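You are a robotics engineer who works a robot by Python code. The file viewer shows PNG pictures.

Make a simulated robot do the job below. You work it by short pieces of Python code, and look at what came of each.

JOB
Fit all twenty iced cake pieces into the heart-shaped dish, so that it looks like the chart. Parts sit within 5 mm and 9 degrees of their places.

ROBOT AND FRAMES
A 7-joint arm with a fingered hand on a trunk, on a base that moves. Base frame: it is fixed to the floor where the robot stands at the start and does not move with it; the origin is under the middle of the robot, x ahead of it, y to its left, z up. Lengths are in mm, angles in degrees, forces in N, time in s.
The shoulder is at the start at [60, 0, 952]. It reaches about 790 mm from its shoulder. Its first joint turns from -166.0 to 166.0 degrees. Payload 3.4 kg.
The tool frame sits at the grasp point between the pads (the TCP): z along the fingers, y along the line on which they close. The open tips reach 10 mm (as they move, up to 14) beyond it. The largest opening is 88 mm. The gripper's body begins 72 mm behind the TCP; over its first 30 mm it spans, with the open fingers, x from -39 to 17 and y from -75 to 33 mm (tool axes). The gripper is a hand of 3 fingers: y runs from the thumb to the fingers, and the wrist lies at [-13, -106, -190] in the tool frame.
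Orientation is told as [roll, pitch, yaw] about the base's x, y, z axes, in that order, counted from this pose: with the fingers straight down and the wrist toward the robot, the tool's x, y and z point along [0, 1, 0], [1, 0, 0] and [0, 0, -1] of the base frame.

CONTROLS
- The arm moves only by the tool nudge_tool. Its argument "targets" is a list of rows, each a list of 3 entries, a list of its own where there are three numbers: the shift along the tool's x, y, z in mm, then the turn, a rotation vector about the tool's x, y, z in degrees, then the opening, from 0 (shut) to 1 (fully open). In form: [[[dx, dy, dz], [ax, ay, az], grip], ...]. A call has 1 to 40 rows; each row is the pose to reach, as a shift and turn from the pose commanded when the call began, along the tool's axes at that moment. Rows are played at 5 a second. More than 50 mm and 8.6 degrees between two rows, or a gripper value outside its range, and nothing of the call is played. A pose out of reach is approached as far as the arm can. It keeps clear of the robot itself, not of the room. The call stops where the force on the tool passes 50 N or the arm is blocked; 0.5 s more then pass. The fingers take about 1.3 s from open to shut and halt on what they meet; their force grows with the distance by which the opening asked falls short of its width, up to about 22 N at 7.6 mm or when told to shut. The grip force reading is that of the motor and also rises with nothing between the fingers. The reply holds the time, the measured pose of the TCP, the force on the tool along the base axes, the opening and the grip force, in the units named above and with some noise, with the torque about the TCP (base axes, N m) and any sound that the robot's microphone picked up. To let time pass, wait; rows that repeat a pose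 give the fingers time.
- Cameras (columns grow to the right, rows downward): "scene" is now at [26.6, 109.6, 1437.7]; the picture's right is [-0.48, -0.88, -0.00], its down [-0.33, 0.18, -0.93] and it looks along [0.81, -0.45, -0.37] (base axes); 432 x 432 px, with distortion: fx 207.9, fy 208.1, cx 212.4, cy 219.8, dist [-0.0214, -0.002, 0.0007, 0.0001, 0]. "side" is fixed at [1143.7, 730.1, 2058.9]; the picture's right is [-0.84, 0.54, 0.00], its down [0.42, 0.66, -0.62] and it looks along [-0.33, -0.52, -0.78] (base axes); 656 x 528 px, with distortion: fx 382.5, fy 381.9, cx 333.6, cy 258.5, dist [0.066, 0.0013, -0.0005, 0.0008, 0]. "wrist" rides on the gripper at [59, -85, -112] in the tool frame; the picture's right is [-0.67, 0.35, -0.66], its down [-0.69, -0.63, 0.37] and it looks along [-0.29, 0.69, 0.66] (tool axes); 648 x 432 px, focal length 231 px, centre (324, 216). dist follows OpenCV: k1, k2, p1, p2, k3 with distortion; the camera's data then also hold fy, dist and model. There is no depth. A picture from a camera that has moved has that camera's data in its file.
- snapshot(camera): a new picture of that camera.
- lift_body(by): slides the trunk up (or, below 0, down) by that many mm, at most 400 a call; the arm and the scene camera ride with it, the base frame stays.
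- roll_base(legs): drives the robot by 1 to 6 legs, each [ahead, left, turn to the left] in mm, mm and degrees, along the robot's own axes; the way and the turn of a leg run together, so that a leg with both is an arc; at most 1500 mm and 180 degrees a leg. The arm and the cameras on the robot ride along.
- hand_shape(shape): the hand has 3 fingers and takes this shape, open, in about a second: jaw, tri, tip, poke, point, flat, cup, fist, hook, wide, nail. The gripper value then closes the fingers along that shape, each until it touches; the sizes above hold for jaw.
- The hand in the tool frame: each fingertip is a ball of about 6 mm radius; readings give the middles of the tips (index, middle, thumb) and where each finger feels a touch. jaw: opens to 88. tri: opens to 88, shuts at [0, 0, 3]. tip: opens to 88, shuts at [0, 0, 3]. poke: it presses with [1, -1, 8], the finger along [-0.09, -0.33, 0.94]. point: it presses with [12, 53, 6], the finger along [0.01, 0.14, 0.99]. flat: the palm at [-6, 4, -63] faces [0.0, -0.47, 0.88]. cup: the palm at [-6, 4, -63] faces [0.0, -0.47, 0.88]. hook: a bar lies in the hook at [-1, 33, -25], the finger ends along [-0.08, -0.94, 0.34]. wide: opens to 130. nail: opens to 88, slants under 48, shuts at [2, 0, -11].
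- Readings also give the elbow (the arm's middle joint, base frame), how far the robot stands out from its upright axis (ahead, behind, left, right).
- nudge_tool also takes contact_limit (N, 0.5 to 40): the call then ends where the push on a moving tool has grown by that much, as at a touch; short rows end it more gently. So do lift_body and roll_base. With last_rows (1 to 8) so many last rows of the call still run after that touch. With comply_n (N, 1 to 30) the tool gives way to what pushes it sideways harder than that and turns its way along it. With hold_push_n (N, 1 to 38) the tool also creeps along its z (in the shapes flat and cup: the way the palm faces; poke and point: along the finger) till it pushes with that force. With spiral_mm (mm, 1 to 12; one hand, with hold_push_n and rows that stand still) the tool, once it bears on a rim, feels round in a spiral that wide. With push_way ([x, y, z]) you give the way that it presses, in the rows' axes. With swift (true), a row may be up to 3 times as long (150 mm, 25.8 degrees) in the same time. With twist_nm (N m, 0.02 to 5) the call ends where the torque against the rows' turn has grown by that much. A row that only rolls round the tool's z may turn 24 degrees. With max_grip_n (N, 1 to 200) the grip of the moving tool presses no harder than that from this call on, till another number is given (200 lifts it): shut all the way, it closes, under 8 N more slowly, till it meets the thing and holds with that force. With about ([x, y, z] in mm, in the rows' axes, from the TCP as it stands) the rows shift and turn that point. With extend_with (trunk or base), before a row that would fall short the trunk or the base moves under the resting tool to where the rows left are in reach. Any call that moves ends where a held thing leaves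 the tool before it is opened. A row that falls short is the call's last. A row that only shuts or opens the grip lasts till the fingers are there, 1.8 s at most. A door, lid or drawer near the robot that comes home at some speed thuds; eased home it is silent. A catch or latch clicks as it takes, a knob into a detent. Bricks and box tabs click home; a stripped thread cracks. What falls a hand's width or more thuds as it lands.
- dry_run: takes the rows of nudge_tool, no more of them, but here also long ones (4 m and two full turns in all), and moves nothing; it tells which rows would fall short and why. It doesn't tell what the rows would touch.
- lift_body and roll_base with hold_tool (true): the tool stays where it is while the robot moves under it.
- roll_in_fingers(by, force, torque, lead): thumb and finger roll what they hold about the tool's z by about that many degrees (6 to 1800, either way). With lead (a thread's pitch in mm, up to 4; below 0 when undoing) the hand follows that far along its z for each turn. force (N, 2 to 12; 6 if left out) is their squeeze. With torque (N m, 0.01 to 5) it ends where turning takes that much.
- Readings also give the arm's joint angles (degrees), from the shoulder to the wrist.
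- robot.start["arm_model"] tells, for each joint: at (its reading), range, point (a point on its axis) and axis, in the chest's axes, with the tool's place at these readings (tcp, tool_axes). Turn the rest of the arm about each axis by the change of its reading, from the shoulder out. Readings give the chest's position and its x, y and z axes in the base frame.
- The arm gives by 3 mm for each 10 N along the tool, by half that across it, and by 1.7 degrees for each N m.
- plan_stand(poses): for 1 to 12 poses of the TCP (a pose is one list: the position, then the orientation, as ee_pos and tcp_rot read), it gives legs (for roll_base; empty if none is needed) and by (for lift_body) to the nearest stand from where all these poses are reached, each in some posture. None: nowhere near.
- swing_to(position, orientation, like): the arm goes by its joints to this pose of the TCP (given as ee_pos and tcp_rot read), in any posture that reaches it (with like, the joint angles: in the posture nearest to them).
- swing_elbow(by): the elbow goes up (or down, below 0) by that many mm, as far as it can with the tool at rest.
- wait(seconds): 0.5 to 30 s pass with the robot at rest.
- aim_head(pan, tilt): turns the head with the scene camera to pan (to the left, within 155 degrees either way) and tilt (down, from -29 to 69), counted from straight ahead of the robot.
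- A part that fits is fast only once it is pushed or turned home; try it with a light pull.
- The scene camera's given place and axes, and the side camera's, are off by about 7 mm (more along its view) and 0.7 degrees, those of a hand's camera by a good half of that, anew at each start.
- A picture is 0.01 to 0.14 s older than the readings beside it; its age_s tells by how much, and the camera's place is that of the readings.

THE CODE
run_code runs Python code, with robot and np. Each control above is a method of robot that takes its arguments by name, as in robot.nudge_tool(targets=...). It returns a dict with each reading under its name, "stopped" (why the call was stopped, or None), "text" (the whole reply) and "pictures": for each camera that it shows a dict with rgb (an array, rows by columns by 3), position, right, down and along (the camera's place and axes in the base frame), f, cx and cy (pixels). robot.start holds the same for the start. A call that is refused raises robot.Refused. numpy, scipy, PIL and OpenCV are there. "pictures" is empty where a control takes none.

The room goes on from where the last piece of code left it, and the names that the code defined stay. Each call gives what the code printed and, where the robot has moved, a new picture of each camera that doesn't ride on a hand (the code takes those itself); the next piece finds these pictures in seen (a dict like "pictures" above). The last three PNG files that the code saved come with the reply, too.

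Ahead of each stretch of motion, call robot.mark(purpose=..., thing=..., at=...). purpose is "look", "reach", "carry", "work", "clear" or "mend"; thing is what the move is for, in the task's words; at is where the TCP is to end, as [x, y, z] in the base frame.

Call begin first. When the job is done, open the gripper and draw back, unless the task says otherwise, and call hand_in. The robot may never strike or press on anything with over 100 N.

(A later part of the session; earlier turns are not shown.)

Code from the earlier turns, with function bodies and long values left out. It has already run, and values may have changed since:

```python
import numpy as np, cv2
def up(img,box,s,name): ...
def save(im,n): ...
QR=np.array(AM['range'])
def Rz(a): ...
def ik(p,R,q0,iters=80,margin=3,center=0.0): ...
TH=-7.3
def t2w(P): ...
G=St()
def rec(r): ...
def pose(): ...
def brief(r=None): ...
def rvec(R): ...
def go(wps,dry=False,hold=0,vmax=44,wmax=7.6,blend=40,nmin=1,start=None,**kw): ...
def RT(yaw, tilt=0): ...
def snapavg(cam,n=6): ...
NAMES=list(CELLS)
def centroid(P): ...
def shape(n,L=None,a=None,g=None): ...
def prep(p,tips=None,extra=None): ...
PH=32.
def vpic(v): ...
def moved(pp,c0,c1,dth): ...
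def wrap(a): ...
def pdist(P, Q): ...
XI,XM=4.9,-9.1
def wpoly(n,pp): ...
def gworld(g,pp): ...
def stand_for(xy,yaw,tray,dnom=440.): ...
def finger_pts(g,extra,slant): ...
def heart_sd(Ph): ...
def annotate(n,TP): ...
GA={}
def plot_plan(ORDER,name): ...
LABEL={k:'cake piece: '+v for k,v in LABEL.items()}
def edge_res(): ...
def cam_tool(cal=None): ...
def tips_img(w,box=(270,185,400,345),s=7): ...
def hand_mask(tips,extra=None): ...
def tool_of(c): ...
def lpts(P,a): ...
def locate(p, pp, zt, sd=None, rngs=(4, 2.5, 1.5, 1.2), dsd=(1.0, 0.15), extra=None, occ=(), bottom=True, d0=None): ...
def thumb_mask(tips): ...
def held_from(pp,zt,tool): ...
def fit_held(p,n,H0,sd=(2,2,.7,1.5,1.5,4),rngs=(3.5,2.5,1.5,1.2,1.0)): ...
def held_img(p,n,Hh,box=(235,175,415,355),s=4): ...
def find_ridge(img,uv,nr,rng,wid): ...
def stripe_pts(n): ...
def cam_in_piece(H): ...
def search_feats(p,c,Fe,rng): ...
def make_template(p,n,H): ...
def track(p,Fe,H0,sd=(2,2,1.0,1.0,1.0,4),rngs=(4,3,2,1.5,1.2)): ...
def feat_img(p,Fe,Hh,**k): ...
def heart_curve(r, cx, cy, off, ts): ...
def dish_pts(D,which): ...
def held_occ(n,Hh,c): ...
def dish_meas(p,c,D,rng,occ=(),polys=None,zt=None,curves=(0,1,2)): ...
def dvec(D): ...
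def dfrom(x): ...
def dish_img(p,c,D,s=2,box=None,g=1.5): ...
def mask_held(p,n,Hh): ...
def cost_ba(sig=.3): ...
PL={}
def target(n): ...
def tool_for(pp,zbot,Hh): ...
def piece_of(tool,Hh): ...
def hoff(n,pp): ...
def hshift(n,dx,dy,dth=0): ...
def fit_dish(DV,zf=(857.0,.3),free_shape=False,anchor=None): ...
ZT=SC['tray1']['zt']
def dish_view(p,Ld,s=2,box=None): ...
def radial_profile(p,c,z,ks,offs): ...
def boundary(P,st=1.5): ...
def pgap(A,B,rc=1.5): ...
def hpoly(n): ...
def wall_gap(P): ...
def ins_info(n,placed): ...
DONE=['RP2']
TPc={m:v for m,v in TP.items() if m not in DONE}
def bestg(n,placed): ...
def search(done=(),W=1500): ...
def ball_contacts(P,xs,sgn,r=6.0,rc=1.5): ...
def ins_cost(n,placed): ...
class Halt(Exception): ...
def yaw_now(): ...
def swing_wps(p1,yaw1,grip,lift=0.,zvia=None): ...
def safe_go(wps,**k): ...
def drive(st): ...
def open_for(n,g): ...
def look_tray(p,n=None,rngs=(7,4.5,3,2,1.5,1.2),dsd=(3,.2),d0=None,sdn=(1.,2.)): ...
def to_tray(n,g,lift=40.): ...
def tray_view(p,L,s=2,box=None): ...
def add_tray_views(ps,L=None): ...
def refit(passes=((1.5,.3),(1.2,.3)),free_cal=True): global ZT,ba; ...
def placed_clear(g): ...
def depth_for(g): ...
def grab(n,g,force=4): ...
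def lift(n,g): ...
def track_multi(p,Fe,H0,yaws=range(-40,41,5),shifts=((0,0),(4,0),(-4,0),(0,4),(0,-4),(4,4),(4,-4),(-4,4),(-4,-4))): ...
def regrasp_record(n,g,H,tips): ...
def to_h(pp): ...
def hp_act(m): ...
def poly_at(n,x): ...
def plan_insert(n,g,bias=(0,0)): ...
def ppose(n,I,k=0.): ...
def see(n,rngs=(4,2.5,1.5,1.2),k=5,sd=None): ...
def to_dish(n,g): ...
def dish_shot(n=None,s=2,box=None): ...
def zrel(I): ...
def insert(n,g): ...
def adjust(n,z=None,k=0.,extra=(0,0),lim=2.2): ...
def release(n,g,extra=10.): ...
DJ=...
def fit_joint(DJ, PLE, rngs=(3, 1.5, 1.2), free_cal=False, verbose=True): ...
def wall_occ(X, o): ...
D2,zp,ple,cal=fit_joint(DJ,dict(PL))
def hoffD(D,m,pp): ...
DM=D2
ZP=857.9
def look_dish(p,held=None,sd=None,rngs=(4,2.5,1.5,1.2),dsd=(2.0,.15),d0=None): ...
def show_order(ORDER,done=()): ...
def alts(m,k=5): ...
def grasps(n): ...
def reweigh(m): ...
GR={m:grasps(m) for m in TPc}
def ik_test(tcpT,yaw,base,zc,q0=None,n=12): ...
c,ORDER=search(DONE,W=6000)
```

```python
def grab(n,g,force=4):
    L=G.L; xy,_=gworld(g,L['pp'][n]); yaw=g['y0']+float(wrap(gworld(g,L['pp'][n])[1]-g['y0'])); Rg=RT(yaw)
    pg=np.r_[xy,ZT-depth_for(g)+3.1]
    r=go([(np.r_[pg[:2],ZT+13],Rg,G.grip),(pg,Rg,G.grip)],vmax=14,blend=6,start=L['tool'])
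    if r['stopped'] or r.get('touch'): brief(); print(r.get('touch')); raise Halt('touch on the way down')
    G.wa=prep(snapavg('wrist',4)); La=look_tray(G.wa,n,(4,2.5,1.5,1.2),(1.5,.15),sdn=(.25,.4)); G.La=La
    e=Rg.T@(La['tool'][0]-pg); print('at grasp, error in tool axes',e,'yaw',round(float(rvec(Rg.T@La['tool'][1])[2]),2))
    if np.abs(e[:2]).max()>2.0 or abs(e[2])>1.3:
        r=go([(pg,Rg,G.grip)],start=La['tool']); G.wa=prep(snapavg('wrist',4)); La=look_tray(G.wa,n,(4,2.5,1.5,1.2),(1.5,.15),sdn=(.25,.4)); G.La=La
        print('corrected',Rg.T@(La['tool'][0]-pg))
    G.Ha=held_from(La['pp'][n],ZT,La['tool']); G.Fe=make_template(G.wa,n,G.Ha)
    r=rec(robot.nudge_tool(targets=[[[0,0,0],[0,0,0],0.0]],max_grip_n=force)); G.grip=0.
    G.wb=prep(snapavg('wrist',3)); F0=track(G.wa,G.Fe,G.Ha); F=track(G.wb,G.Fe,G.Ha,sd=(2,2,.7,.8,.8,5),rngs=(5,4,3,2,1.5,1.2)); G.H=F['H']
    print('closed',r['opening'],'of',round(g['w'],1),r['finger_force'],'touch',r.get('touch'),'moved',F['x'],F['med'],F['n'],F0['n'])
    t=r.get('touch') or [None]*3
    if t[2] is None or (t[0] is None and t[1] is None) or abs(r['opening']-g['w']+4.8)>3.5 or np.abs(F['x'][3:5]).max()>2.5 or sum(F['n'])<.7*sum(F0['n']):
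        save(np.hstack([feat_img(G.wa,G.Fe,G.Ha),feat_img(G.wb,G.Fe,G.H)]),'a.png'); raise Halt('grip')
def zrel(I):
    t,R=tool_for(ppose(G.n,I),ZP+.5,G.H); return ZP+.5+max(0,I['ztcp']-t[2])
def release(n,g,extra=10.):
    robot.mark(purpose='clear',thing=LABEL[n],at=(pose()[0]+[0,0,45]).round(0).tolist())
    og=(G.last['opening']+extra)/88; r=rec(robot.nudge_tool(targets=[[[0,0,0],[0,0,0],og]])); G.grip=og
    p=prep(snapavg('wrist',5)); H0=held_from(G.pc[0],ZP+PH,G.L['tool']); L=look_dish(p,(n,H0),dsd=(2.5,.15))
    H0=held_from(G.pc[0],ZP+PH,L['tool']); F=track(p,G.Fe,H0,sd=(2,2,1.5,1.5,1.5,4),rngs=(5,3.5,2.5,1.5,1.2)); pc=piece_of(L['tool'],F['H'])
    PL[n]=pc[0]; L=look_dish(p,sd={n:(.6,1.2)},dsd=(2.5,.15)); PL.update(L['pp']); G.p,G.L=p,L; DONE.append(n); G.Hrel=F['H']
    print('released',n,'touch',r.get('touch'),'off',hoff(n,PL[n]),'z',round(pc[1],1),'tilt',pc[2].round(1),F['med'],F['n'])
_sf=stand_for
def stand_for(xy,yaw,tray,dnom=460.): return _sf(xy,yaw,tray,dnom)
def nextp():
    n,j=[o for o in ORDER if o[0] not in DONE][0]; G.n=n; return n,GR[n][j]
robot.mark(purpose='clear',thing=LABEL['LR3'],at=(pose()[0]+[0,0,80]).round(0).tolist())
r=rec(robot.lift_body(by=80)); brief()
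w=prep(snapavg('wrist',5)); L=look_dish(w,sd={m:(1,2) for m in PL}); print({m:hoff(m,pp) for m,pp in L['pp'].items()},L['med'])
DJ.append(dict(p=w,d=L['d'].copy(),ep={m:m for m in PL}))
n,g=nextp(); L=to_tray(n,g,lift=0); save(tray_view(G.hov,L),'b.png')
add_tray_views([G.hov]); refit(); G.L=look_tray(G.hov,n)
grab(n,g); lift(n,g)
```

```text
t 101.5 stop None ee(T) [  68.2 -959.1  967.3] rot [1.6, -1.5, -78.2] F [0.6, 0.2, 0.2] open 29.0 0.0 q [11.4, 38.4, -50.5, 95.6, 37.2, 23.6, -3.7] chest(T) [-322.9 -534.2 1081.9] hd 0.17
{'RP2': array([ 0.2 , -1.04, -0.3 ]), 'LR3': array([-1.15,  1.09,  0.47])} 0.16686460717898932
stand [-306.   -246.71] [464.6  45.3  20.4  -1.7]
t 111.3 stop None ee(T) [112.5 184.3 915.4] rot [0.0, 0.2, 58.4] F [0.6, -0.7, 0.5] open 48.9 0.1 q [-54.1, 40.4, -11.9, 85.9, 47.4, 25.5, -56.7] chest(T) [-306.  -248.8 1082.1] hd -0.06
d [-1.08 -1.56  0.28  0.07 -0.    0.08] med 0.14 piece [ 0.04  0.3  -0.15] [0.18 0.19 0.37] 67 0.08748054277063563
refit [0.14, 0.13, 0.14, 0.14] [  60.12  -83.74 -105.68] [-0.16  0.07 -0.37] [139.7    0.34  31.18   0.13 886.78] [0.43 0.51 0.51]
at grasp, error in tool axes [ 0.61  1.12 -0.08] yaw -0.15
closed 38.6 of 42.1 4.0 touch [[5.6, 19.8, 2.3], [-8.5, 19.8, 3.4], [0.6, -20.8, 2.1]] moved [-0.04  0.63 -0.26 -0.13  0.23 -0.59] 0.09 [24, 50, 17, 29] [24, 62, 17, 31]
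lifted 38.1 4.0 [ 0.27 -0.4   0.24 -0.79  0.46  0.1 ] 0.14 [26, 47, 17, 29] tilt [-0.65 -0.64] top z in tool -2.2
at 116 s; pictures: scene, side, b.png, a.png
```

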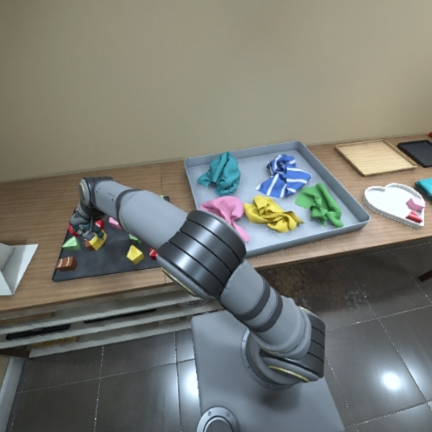

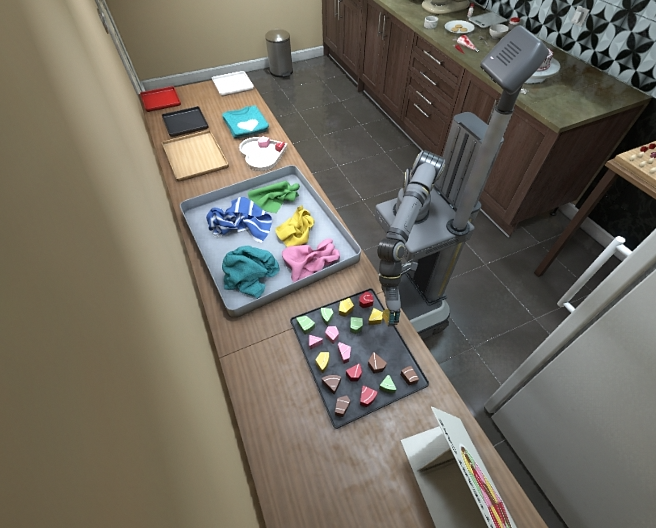

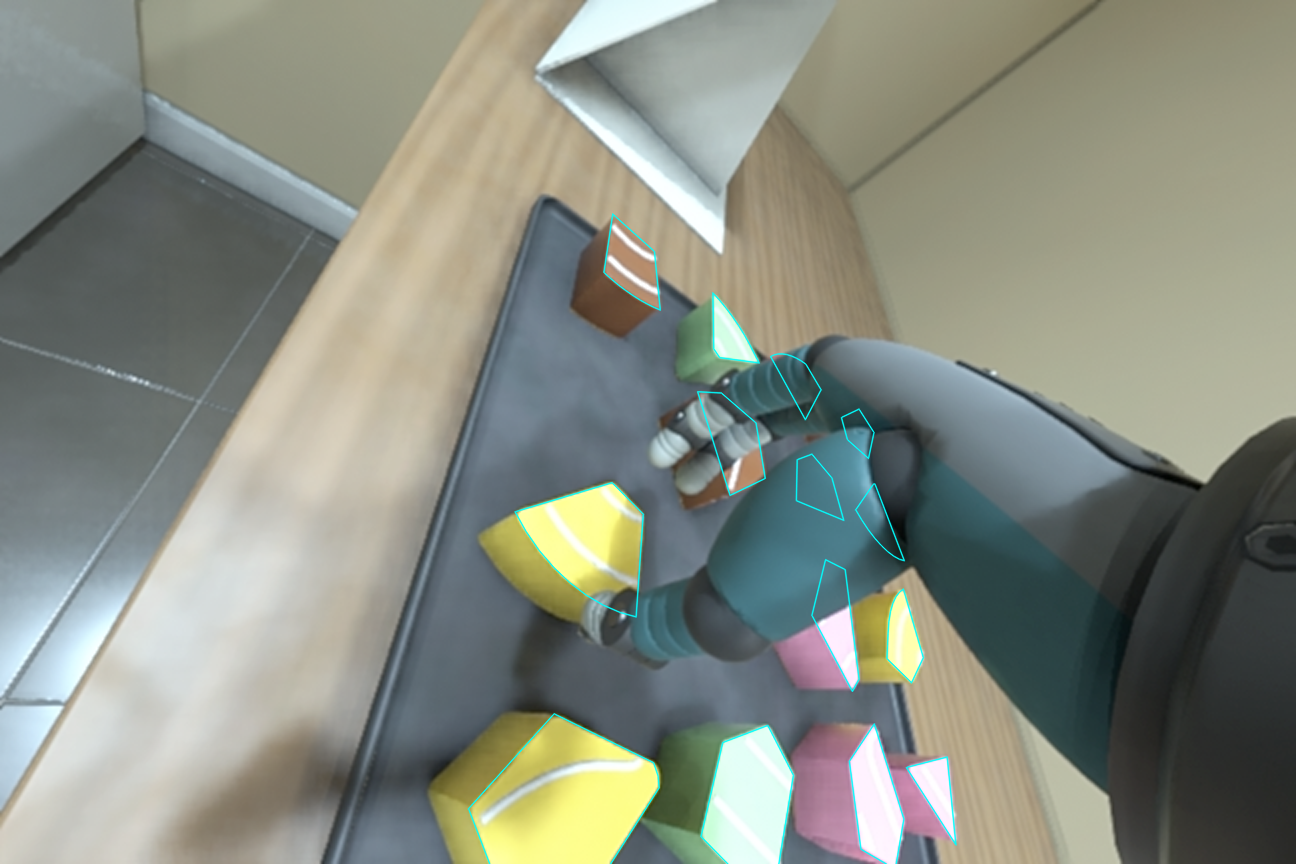

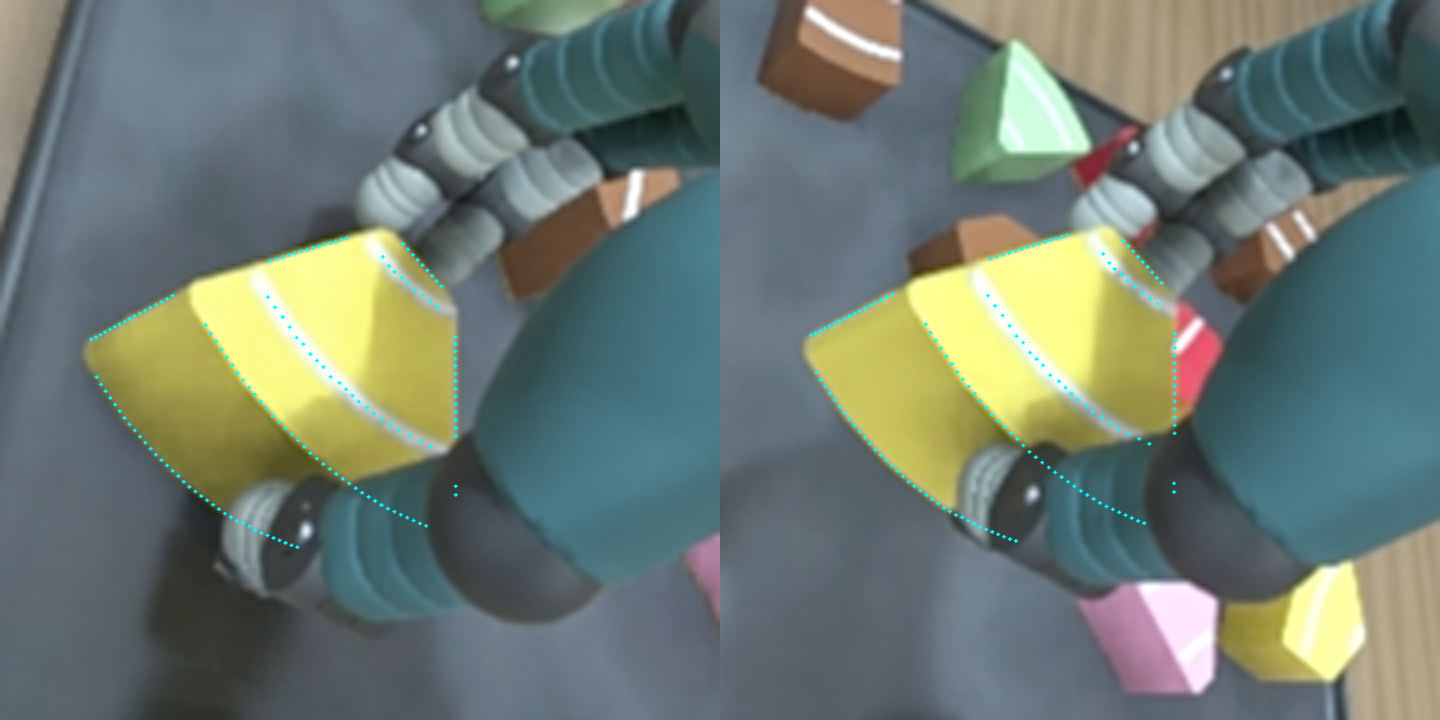

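```python
to_dish(n,g); save(dish_shot(n),'a.png')
```

```text
{'x': [0.0, 0.0, 0.0], 'e': [-0.77, -0.64], 'dist': 2.5, 'mode': 1, 'clear': 4.0, 'fc': np.float64(22.4), 'rc': np.float64(-20.1), 'ztcp': 885.0, 'mingap': 1.04}
stand [ -252.   -1289.37] [538.   19.6 119.3  17.8] yaw 139
t 124.6 stop None ee(T) [  227.3 -1051.1   923.5] rot [-0.4, 0.5, 131.5] F [-0.1, -0.2, 0.1] open 38.1 3.7 q [-23.0, 57.3, -6.4, 53.9, 36.5, 89.9, -127.5] chest(T) [ -254.4 -1292.1  1083.1] hd -0.23
  held [-0.3  0.2  0.2  0.1  1.1 -1.4] 0.15 [26, 45, 14, 29] | dish d [-1.   2.4 -1.2] 0.18 154 | off [-1.76 -2.81  1.22] z 894.2 tilt [1.1 0.7] {}
at 125 s; pictures: scene, side, a.png
```

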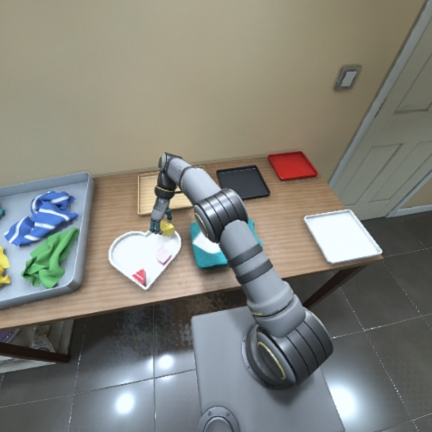

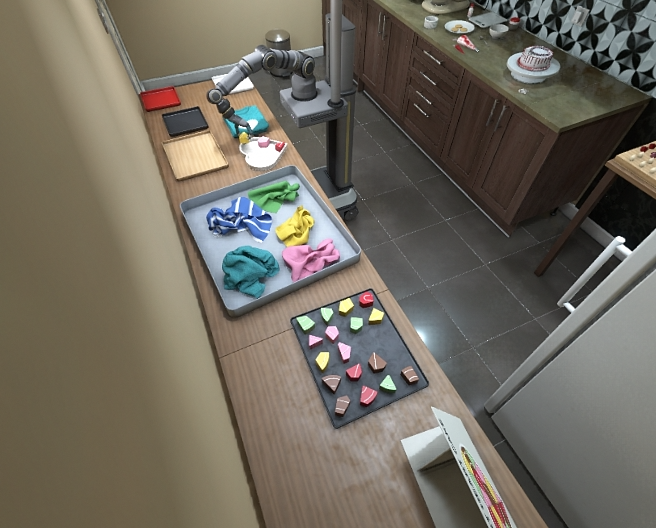

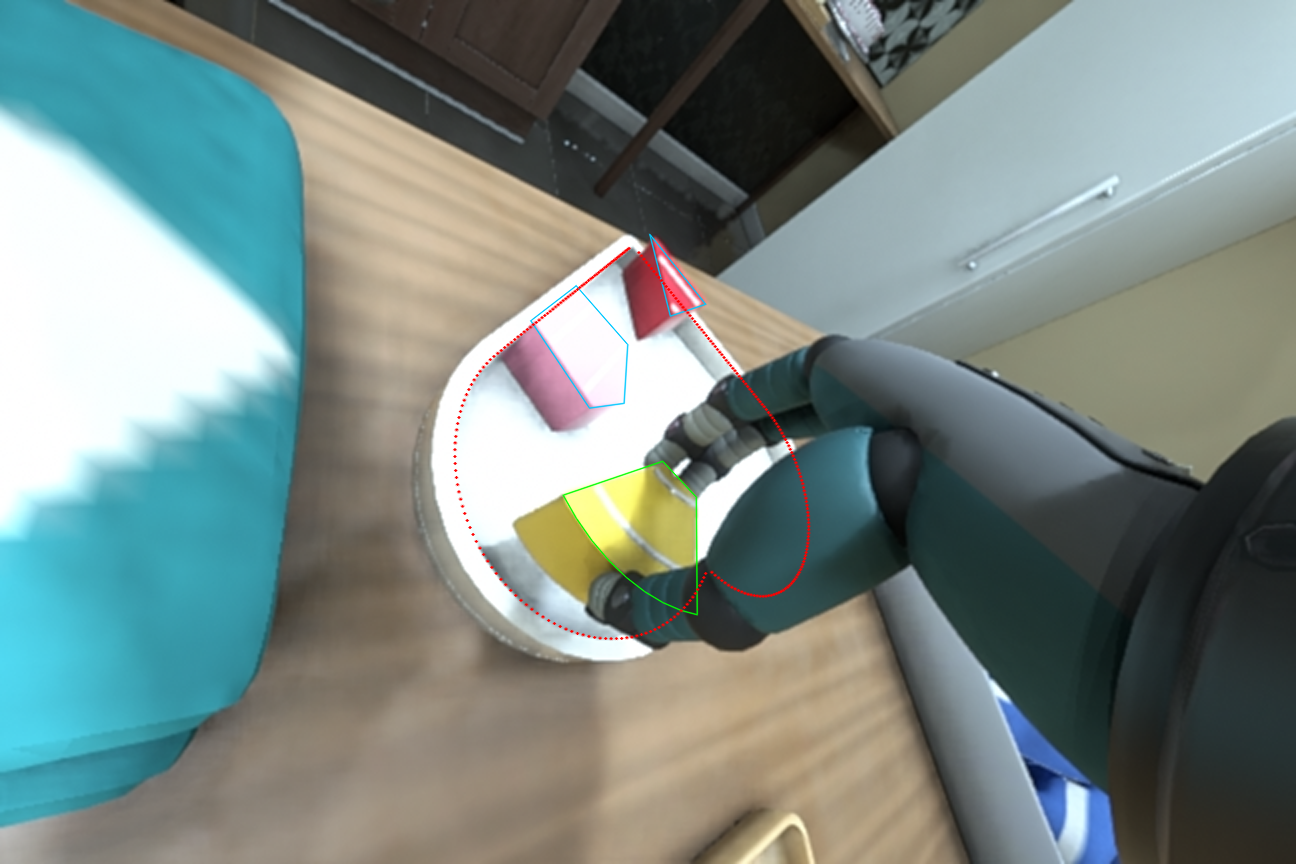

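```python
DJ.append(dict(p=G.dhov[0],d=G.L['d'].copy(),ep={m:m for m in PL},sxy=1.3))
D3,zp3,ple3,cal=fit_joint(DJ,dict(PL),free_cal=True); print({m:hoffD(D3,m,pp) for m,pp in ple3.items()})
D2,zp,ple,cal=fit_joint(DJ,dict(PL)); print({m:hoffD(D2,m,pp) for m,pp in ple.items()}); print([v['d'].round(1) for v in DJ])
DM=D2; ZP=zp; PL.update(ple)
G.L=look_dish(G.p,(n,G.H),dsd=(2.5,.15)); G.pc=piece_of(G.L['tool'],G.H); print(hoff(n,G.pc[0]),G.pc[1:],G.L['dsd'])
save(dish_shot(n,5,(190,100,420,345)),'a.png')
```

```text
a 139.53 {'r': 69.77, 'zf': 856.25, 'zr': 873.67, 'o1': 0.13, 'o2': 7.73, 'ZP': 857.94} sd [0.13 0.49 0.47 0.1  0.1  0.46] cal [-5.43 -0.03  5.1  -0.21  0.01 -0.38  0.13] [0.16, 0.13, 0.17, 0.18, 0.15, 0.13, 0.14, 0.15, 0.18]
mean res by kind [0.0, 0.09, -0.06, -0.25, 0.17]
{'RP2': array([ 0.02, -1.05, -0.5 ]), 'LR3': array([-1.34,  1.1 ,  0.29])}
a 139.58 {'r': 69.79, 'zf': 856.53, 'zr': 873.91, 'o1': 0.19, 'o2': 7.8, 'ZP': 858.19} sd [0.12 0.36 0.33 0.09 0.09 0.31] cal [-5.39  0.05  4.54 -0.16  0.07 -0.37  0.  ] [0.16, 0.13, 0.17, 0.2, 0.15, 0.14, 0.15, 0.16, 0.19]
mean res by kind [-0.0, 0.09, -0.06, -0.28, 0.16]
{'RP2': array([ 0.05, -1.06, -0.51]), 'LR3': array([-1.36,  1.04,  0.27])}
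[array([ 0.5, -0.5,  0.6,  0.1, -0. ,  0. ]), array([ 0.1, -0.5, -0.3,  0.1, -0. ,  0.1]), array([-0.3,  0.2,  0.1,  0. ,  0. , -0. ]), array([-0.7, -0.6,  0.4,  0.1,  0.1, -0.1]), array([ 0.7,  0.1, -0.2,  0.1, -0. , -0. ]), array([-0.5, -0.1, -1.2,  0.1,  0. ,  0.1]), array([0.1, 0.7, 0.2, 0.1, 0.1, 0. ]), array([ 0.6, -0.7, -0.2,  0.1,  0. , -0. ]), array([-0.8,  2.3, -0.6, -0. ,  0. ,  0.1])]
[-1.47 -2.52  1.19] (np.float64(894.4867819269034), array([1.14, 0.73])) [0.38 0.23 0.4  0.09 0.11 0.07]
at 125 s; pictures: a.png
```

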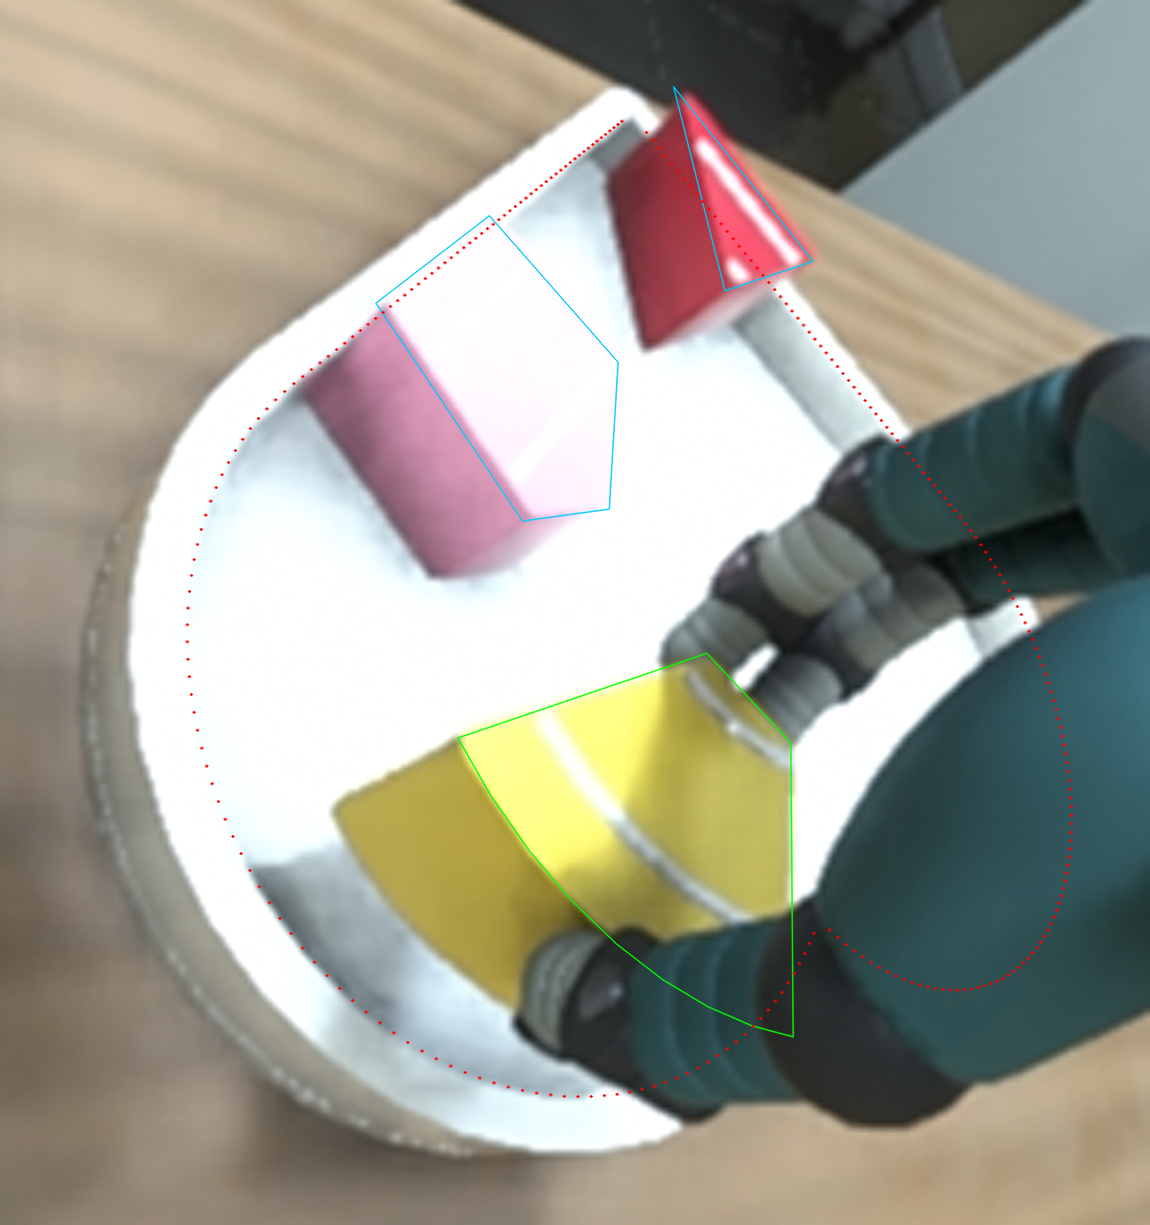

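```python
WB=0.25
r=insert(n,g); save(dish_shot(n,4,(190,100,420,360)),'a.png')
```

```text
stop: None [0.4, -0.1, -0.6] zr 858.7
  held [ 0.4 -0.7 -0.9  0.4  0.2  0.3] 0.2 [12, 47, 11, 29] | dish d [-0.7  1.6 -1. ] 0.26 153 | off [ 1.22 -0.85 -0.14] z 860.3 tilt [-0.5  0.5] {}
at 128 s; pictures: scene, side, a.png
```

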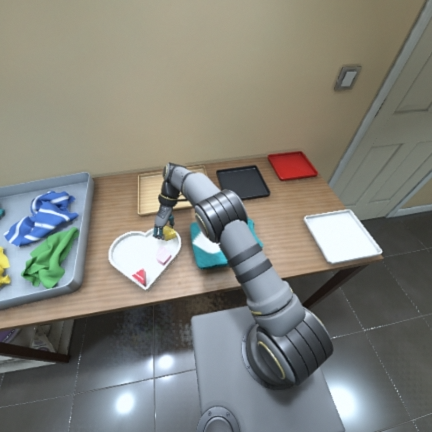

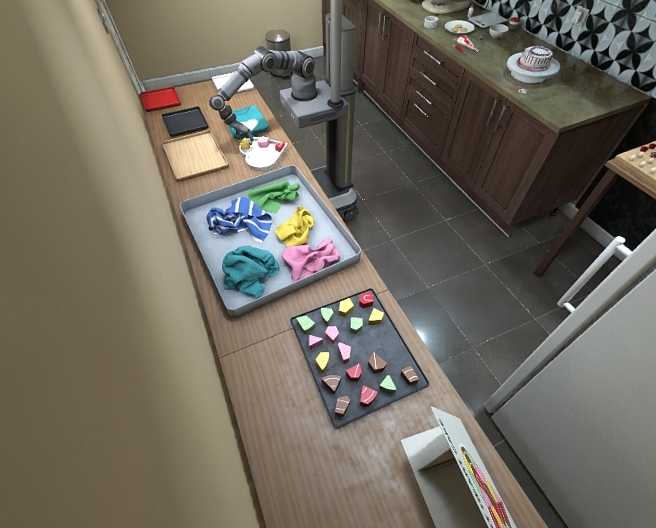

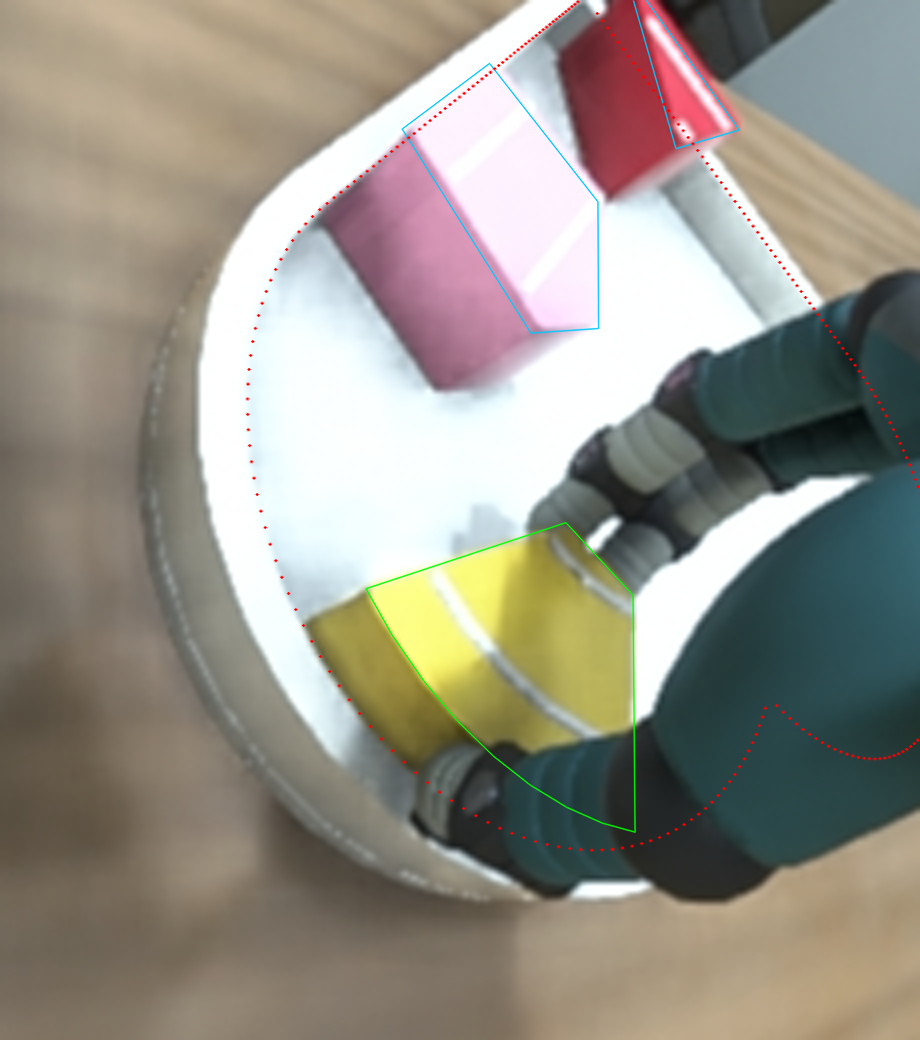

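```python
import inspect
print(DONE)
show_order([o for o in ORDER if o[0] not in DONE],DONE)
print(G.I)
save(dish_shot(n,2),'a.png')
```

```text
['RP2', 'LR3']
RY1 q 4 ph 228.0 w 42 (-2, -2, -3) f1 0.62 fa 4 off 0.0 yaw 66 139 yc 20.9 tray 16.1 dish 22.2 rim -20.1 ins [3.5 4. ]
RB1 q 4 ph 180.0 w 48 (-3, -3, -2) f1 0.61 fa 3 off 2.0 yaw 84 91 yc 3.1 tray 47.2 dish 1.5 rim -20.1 ins [2.2 4. ]
RG2 q 15 ph 330.0 w 43 (2, -11, 2) f1 0.78 fa 7 off -2.0 yaw 53 -119 yc 3.1 tray 11.4 dish 0.2 rim -21.4 ins [-1.4  2.3]
LB2 q 24 ph 231.0 w 49 (-5, -6, -22) f1 0.78 fa 21 off -4.0 yaw 58 142 yc 14.6 tray 15.3 dish 1.1 rim -21.6 ins [3.2 4. ]
RR1 q 7 ph 102.0 w 52 (3, -5, -3) f1 0.73 fa 2 off -1.0 yaw 30 13 yc -1.1 tray 8.3 dish -19.8 rim 19.9 ins [2.1 2.1]
RB2 q 13 ph 96.0 w 55 (-5, -5, -4) f1 0.69 fa 6 off 9.0 yaw 119 7 yc 4.8 tray 39.3 dish 1.0 rim 33.4 ins [3.1 3.1]
RY2 q 12 ph 51.0 w 44 (-6, -6, -12) f1 0.77 fa 10 off 0.0 yaw -83 -38 yc 3.2 tray 10.3 dish -21.2 rim 13.1 ins [-1.1  1.8]
RP1 q 16 ph 174.0 w 34 (5, 5, 21) f1 0.22 fa 13 off 5.0 yaw -12 85 yc 4.9 tray 14.0 dish -19.2 rim 16.1 ins [-0.4  3.6]
RP3 q 30 ph 171.0 w 26 (9, 8, 35) f1 0.07 fa 22 off 6.0 yaw 85 82 yc 10.4 tray 13.6 dish -18.9 rim -18.6 ins [-1.1  2.4]
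RG1 q 5 ph 99.0 w 41 (2, -4, 2) f1 0.54 fa 2 off 2.0 yaw -2 10 yc -0.7 tray 15.7 dish -18.2 rim -20.3 ins [-1.8  2.3]
LR2 q 15 ph 93.0 w 45 (5, 4, 19) f1 0.25 fa 13 off 5.0 yaw 5 4 yc -1.1 tray 1.1 dish -19.4 rim 29.9 ins [2.6 2.6]
LY1 q 2 ph 99.0 w 42 (-3, -3, -1) f1 0.61 fa 2 off 0.0 yaw -45 10 yc 2.8 tray 19.3 dish -19.8 rim 13.9 ins [3.3 3.3]
LR1 q 5 ph 0.0 w 49 (1, 1, 6) f1 0.5 fa 3 off -1.0 yaw 46 -89 yc 1.3 tray 82.5 dish -19.7 rim -1.0 ins [0.5 3.2]
LB1 q 24 ph 252.0 w 46 (-5, -6, -19) f1 0.8 fa 17 off 5.0 yaw 26 163 yc 25 tray 45.8 dish 3.6 rim -19.6 ins [0.9 4. ]
LG2 q 3 ph 321.0 w 41 (-2, -2, -2) f1 0.63 fa 2 off 0.0 yaw -27 -128 yc 4.2 tray 29.7 dish -20.5 rim 8.2 ins [0.8 3.4]
LP1 q 14 ph 33.0 w 40 (3, 3, 16) f1 0.35 fa 11 off 1.0 yaw 15 -56 yc -1.4 tray 39.9 dish -20.6 rim 13.9 ins [2.1 2.1]
LG1 q 11 ph 72.0 w 41 (-6, -7, -10) f1 0.8 fa 9 off -1.0 yaw 12 -17 yc -1.2 tray 99 dish -21.3 rim 6.0 ins [-1.1  2.6]
LY2 q 8 ph 21.0 w 38 (-6, -6, -8) f1 0.74 fa 8 off -1.0 yaw -54 -68 yc 3.9 tray 99 dish -19.8 rim -20.0 ins [-1.7  2.2]
{'x': array([0., 0., 0.]), 'e': array([-0.77, -0.64]), 'dist': 2.5, 'mode': 1, 'clear': 4.0, 'fc': np.float64(22.4), 'rc': np.float64(-20.1), 'ztcp': 885.0, 'mingap': 1.04}
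at 128 s; pictures: a.png
```

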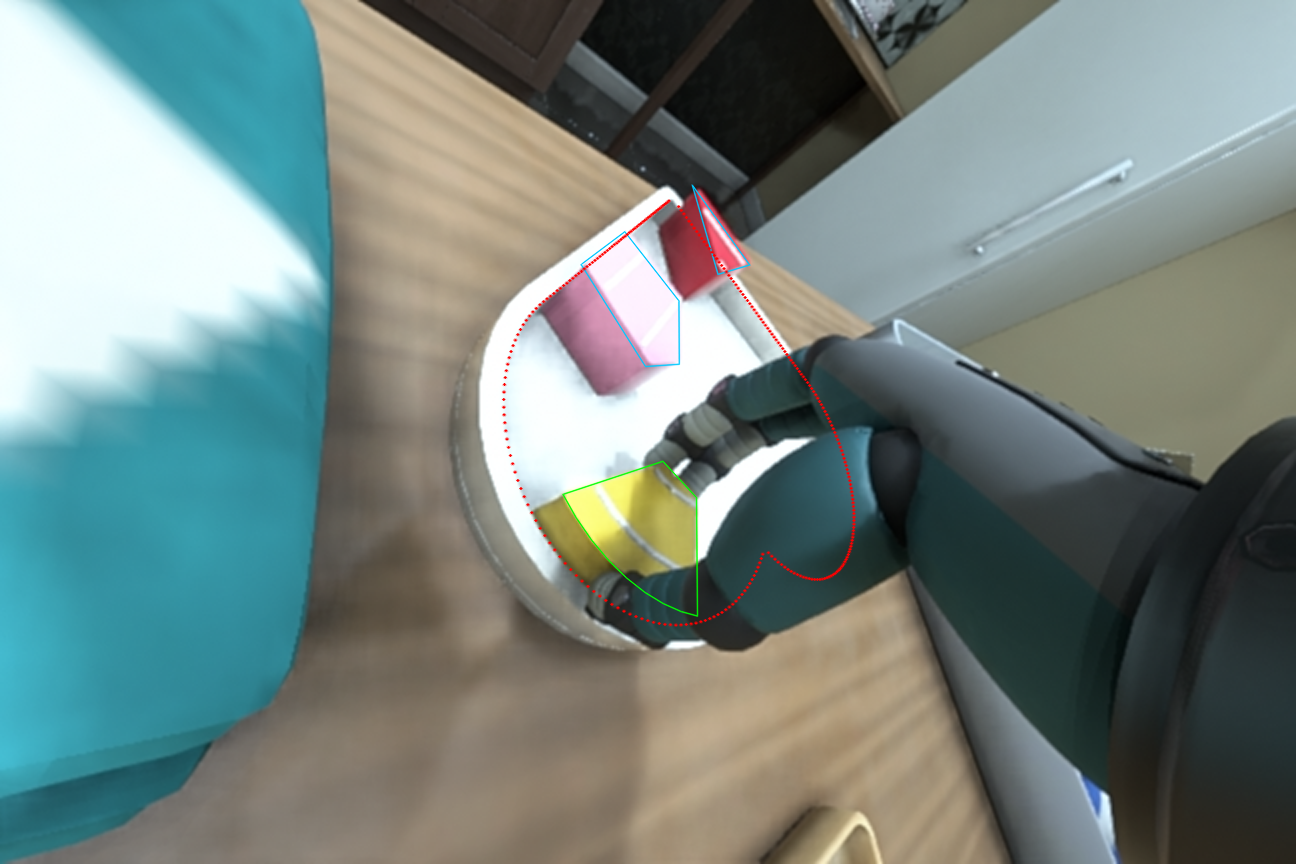

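```python
robot.mark(purpose='carry',thing=LABEL[n],at=np.r_[gworld(g,target(n))[0],885].round(0).tolist())
adjust(n); brief()
save(dish_shot(n,3,(200,80,460,340)),'a.png')
```

```text
stop: None [-0.8, -0.3, -0.9]
  held [-0.3  0.4  0.5 -0.1  0.6  0.3] 0.25 [18, 46, 11, 29] | dish d [-2.   3.2 -2.5] 0.18 143 | off [-1.18 -1.58 -0.58] z 856.4 tilt [0.6 0.2] {'RP2': [-0.2, -0.6, 0.1]}
t 128.6 stop None ee(T) [  230.2 -1050.9   886.5] rot [-1.9, 0.3, 130.4] F [-0.8, -0.3, -0.9] open 38.1 4.2 q [-22.0, 59.7, -5.3, 56.7, 37.2, 84.3, -130.8] chest(T) [ -254.3 -1292.1  1083.1] hd -0.23
at 129 s; pictures: scene, side, a.png
```

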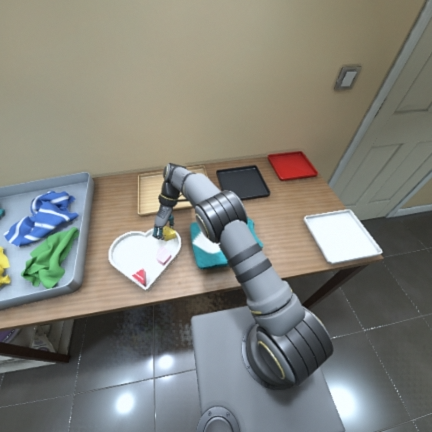

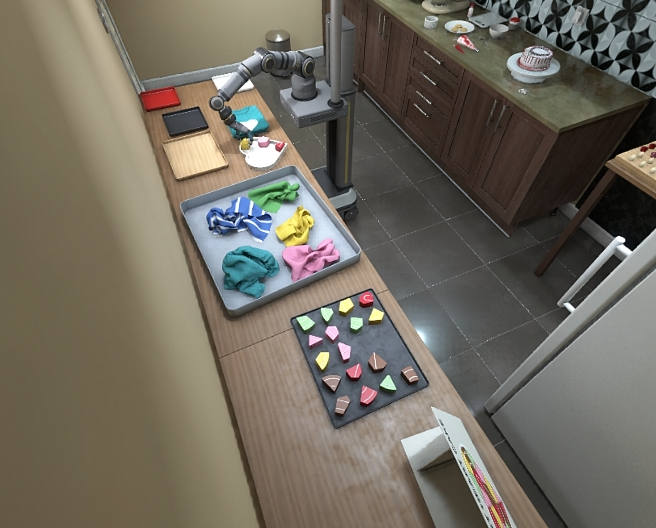

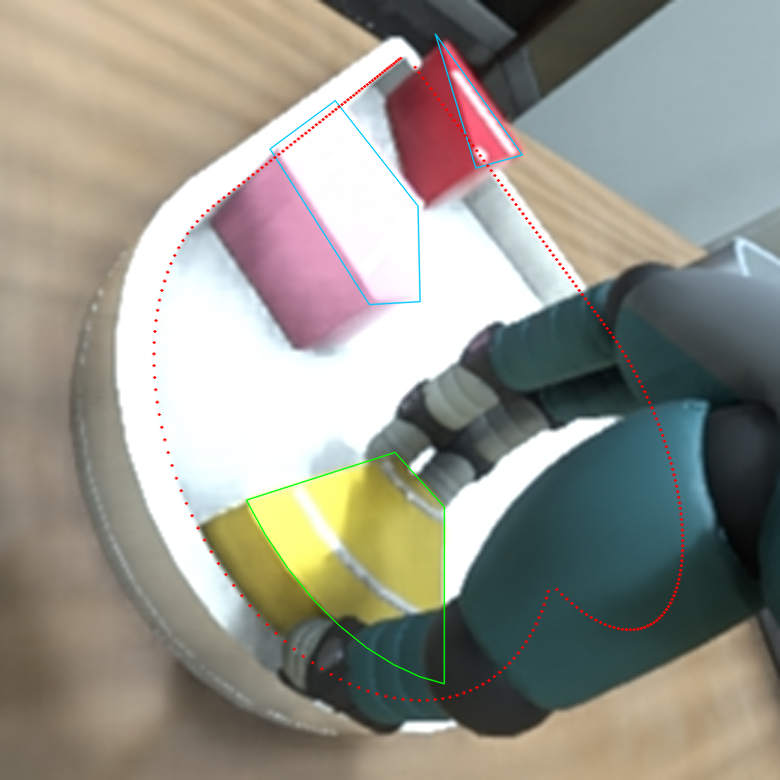

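```python
print(G.H[0], G.L['d'], G.dhov[1]['d'])
for i in range(3):
    L,pc=see(n,k=6); print(L['d'].round(2), L['sd'] if 0 else '', L['cnt'])
print(DM)
save(dish_img(G.p,G.L['c'],DM,3,(200,80,460,340)),'a.png')
```

```text
[-0.54 -3.59 -2.27] [-2.04  3.2  -2.5  -0.24 -0.09  0.22] [-1.01  2.44 -1.16 -0.07  0.06  0.  ]
  held [-0.   0.1  0.1 -0.2  0.2 -0.2] 0.2 [19, 46, 11, 29] | dish d [-1.9  3.1 -2.4] 0.19 144 | off [-1.21 -1.61 -0.37] z 856.4 tilt [0.8 0.2] {'RP2': [-0.1, -0.6, 0.0]}
[-1.94  3.14 -2.38 -0.23 -0.08  0.2 ]  {'RP2': 48, 'LR3': 70}
  held [-0.1  0.   0.  -0.   0.   0.1] 0.2 [18, 46, 12, 29] | dish d [-1.7  2.8 -1.6] 0.26 154 | off [-0.93 -1.09 -0.39] z 857.1 tilt [0.7 0.2] {}
[-1.68  2.75 -1.64 -0.23  0.05  0.16]  {'RP2': 72, 'LR3': 70}
  held [ 0.  0. -0. -0. -0. -0.] 0.2 [19, 46, 11, 29] | dish d [-1.8  2.8 -1.9] 0.25 153 | off [-1.02 -1.25 -0.38] z 857.0 tilt [0.8 0.2] {}
[-1.78  2.82 -1.88 -0.25  0.02  0.17]  {'RP2': 74, 'LR3': 70}
{'pose': array([ 452.69, -816.95,  -95.92]), 'r': np.float64(69.79194140681739), 'cx': np.float64(49.350355040934765), 'cy': np.float64(148.0510651228043), 'zf': np.float64(856.5285238394432), 'zr': np.float64(873.9081000002084), 'o1': np.float64(0.18783857998305667), 'o2': np.float64(7.799267518647806), 'ob': 7.8, 'zb': 852.7}
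at 129 s; pictures: a.png
```

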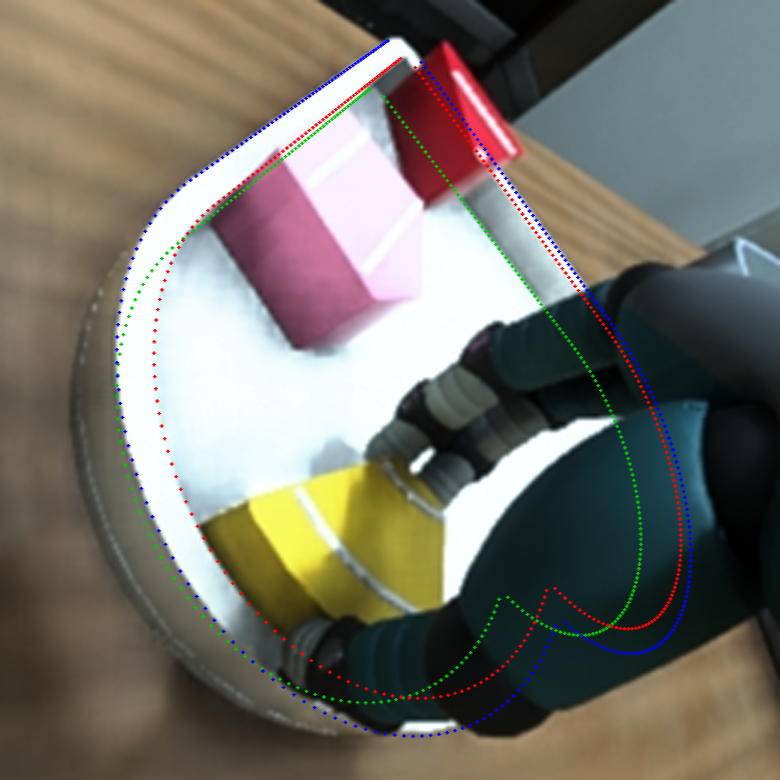

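```python
release(n,g); brief()
save(dish_shot(None,3,(200,80,460,340)),'a.png')
```

```text
released RY1 touch None off [-0.31 -0.72 -0.68] z 855.2 tilt [1.  0.7] 0.2 [19, 57, 11, 31]
t 129.9 stop None ee(T) [  230.2 -1050.9   886.6] rot [-2.0, 0.2, 130.4] F [-0.7, -0.2, 0.9] open 47.3 0.0 q [-22.0, 59.8, -5.3, 56.7, 37.2, 84.3, -130.8] chest(T) [ -254.4 -1292.1  1083.1] hd -0.23
at 130 s; pictures: scene, side, a.png
```

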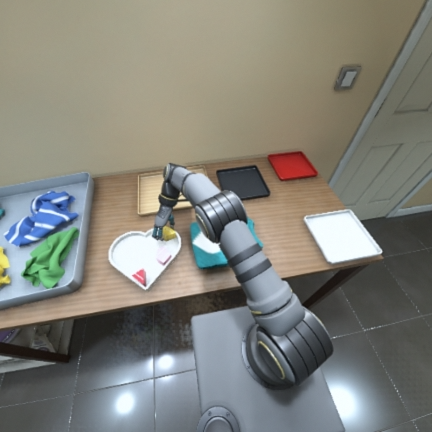

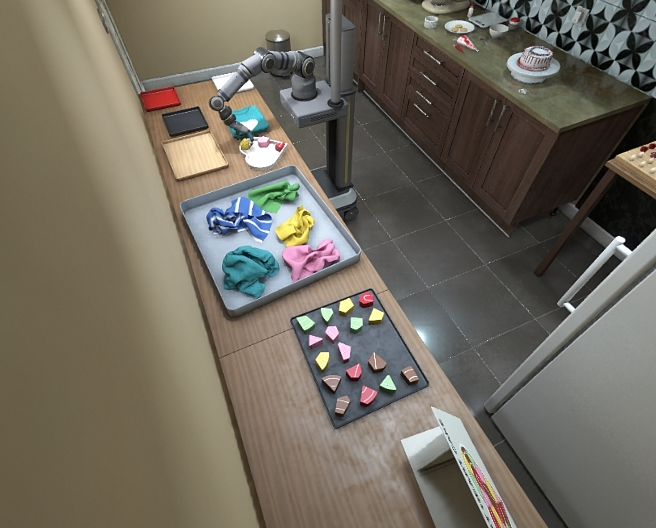

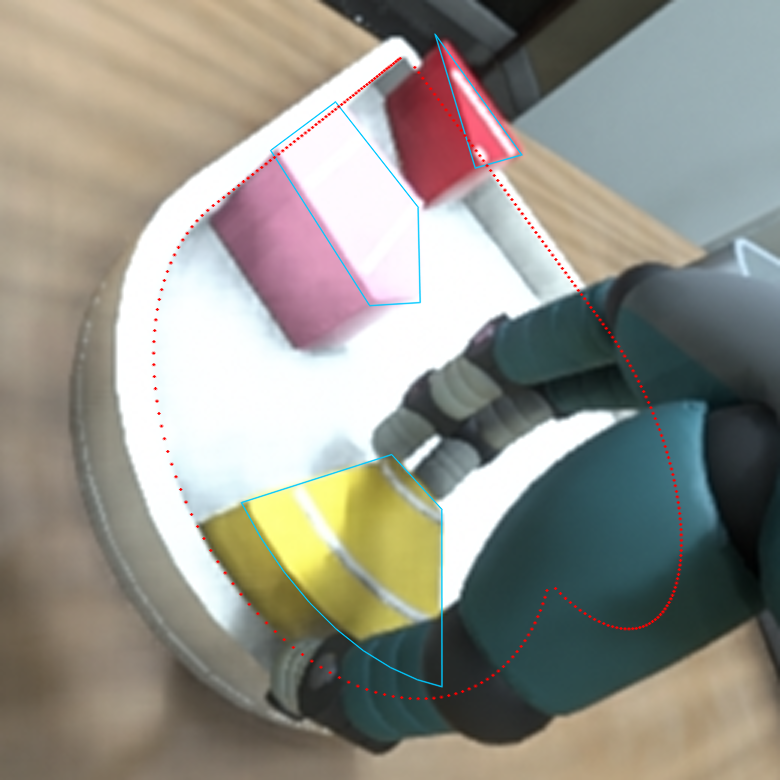

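```python
print([ (list(v['ep']),v['d'].round(1)) for v in DJ])
DJ.append(dict(p=G.dhov[0],d=G.dhov[1]['d'].copy(),ep={m:m for m in ['RP2','LR3']},sxy=2.5))
DJ.append(dict(p=G.p,d=G.L['d'].copy(),ep={m:m for m in PL},sxy=2.5))
n,g=nextp(); L=to_tray(n,g)
save(tray_view(G.hov,L),'a.png')
save(up(G.back['rgb'],(0,0,648,432),2,None) if 0 else cv2.resize(G.back['rgb'],None,fx=2,fy=2),'b.png')
```

```text
[(['RP2'], array([ 0.5, -0.5,  0.6,  0.1, -0. ,  0. ])), (['RP2'], array([ 0.1, -0.5, -0.3,  0.1, -0. ,  0.1])), (['RP2'], array([-0.3,  0.2,  0.1,  0. ,  0. , -0. ])), (['RP2', 'LR3'], array([-0.7, -0.6,  0.4,  0.1,  0.1, -0.1])), ([], array([ 0.7,  0.1, -0.2,  0.1, -0. , -0. ])), ([], array([-0.5, -0.1, -1.2,  0.1,  0. ,  0.1])), ([], array([0.1, 0.7, 0.2, 0.1, 0.1, 0. ])), (['RP2', 'LR3'], array([ 0.6, -0.7, -0.2,  0.1,  0. , -0. ])), (['RP2', 'LR3'], array([-0.8,  2.3, -0.6, -0. ,  0. ,  0.1]))]
stand [-270.   -107.33] [469.9  45.9  38.2  -1.2]
t 140.1 stop None ee(T) [116.4 337.5 914.1] rot [0.3, 0.1, 76.7] F [0.1, 0.1, -0.1] open 54.7 0.1 q [-49.5, 43.0, -4.3, 81.1, 47.2, 34.1, -71.7] chest(T) [-270.8 -117.6 1084. ] hd 0.1
d [-1.34 -0.88 -0.2  -0.06 -0.02  0.07] med 0.15 piece [-0.04  0.16  0.  ] [0.28 0.29 0.45] 70 0.14346216631886577
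at 140 s; pictures: scene, side, a.png, b.png
```

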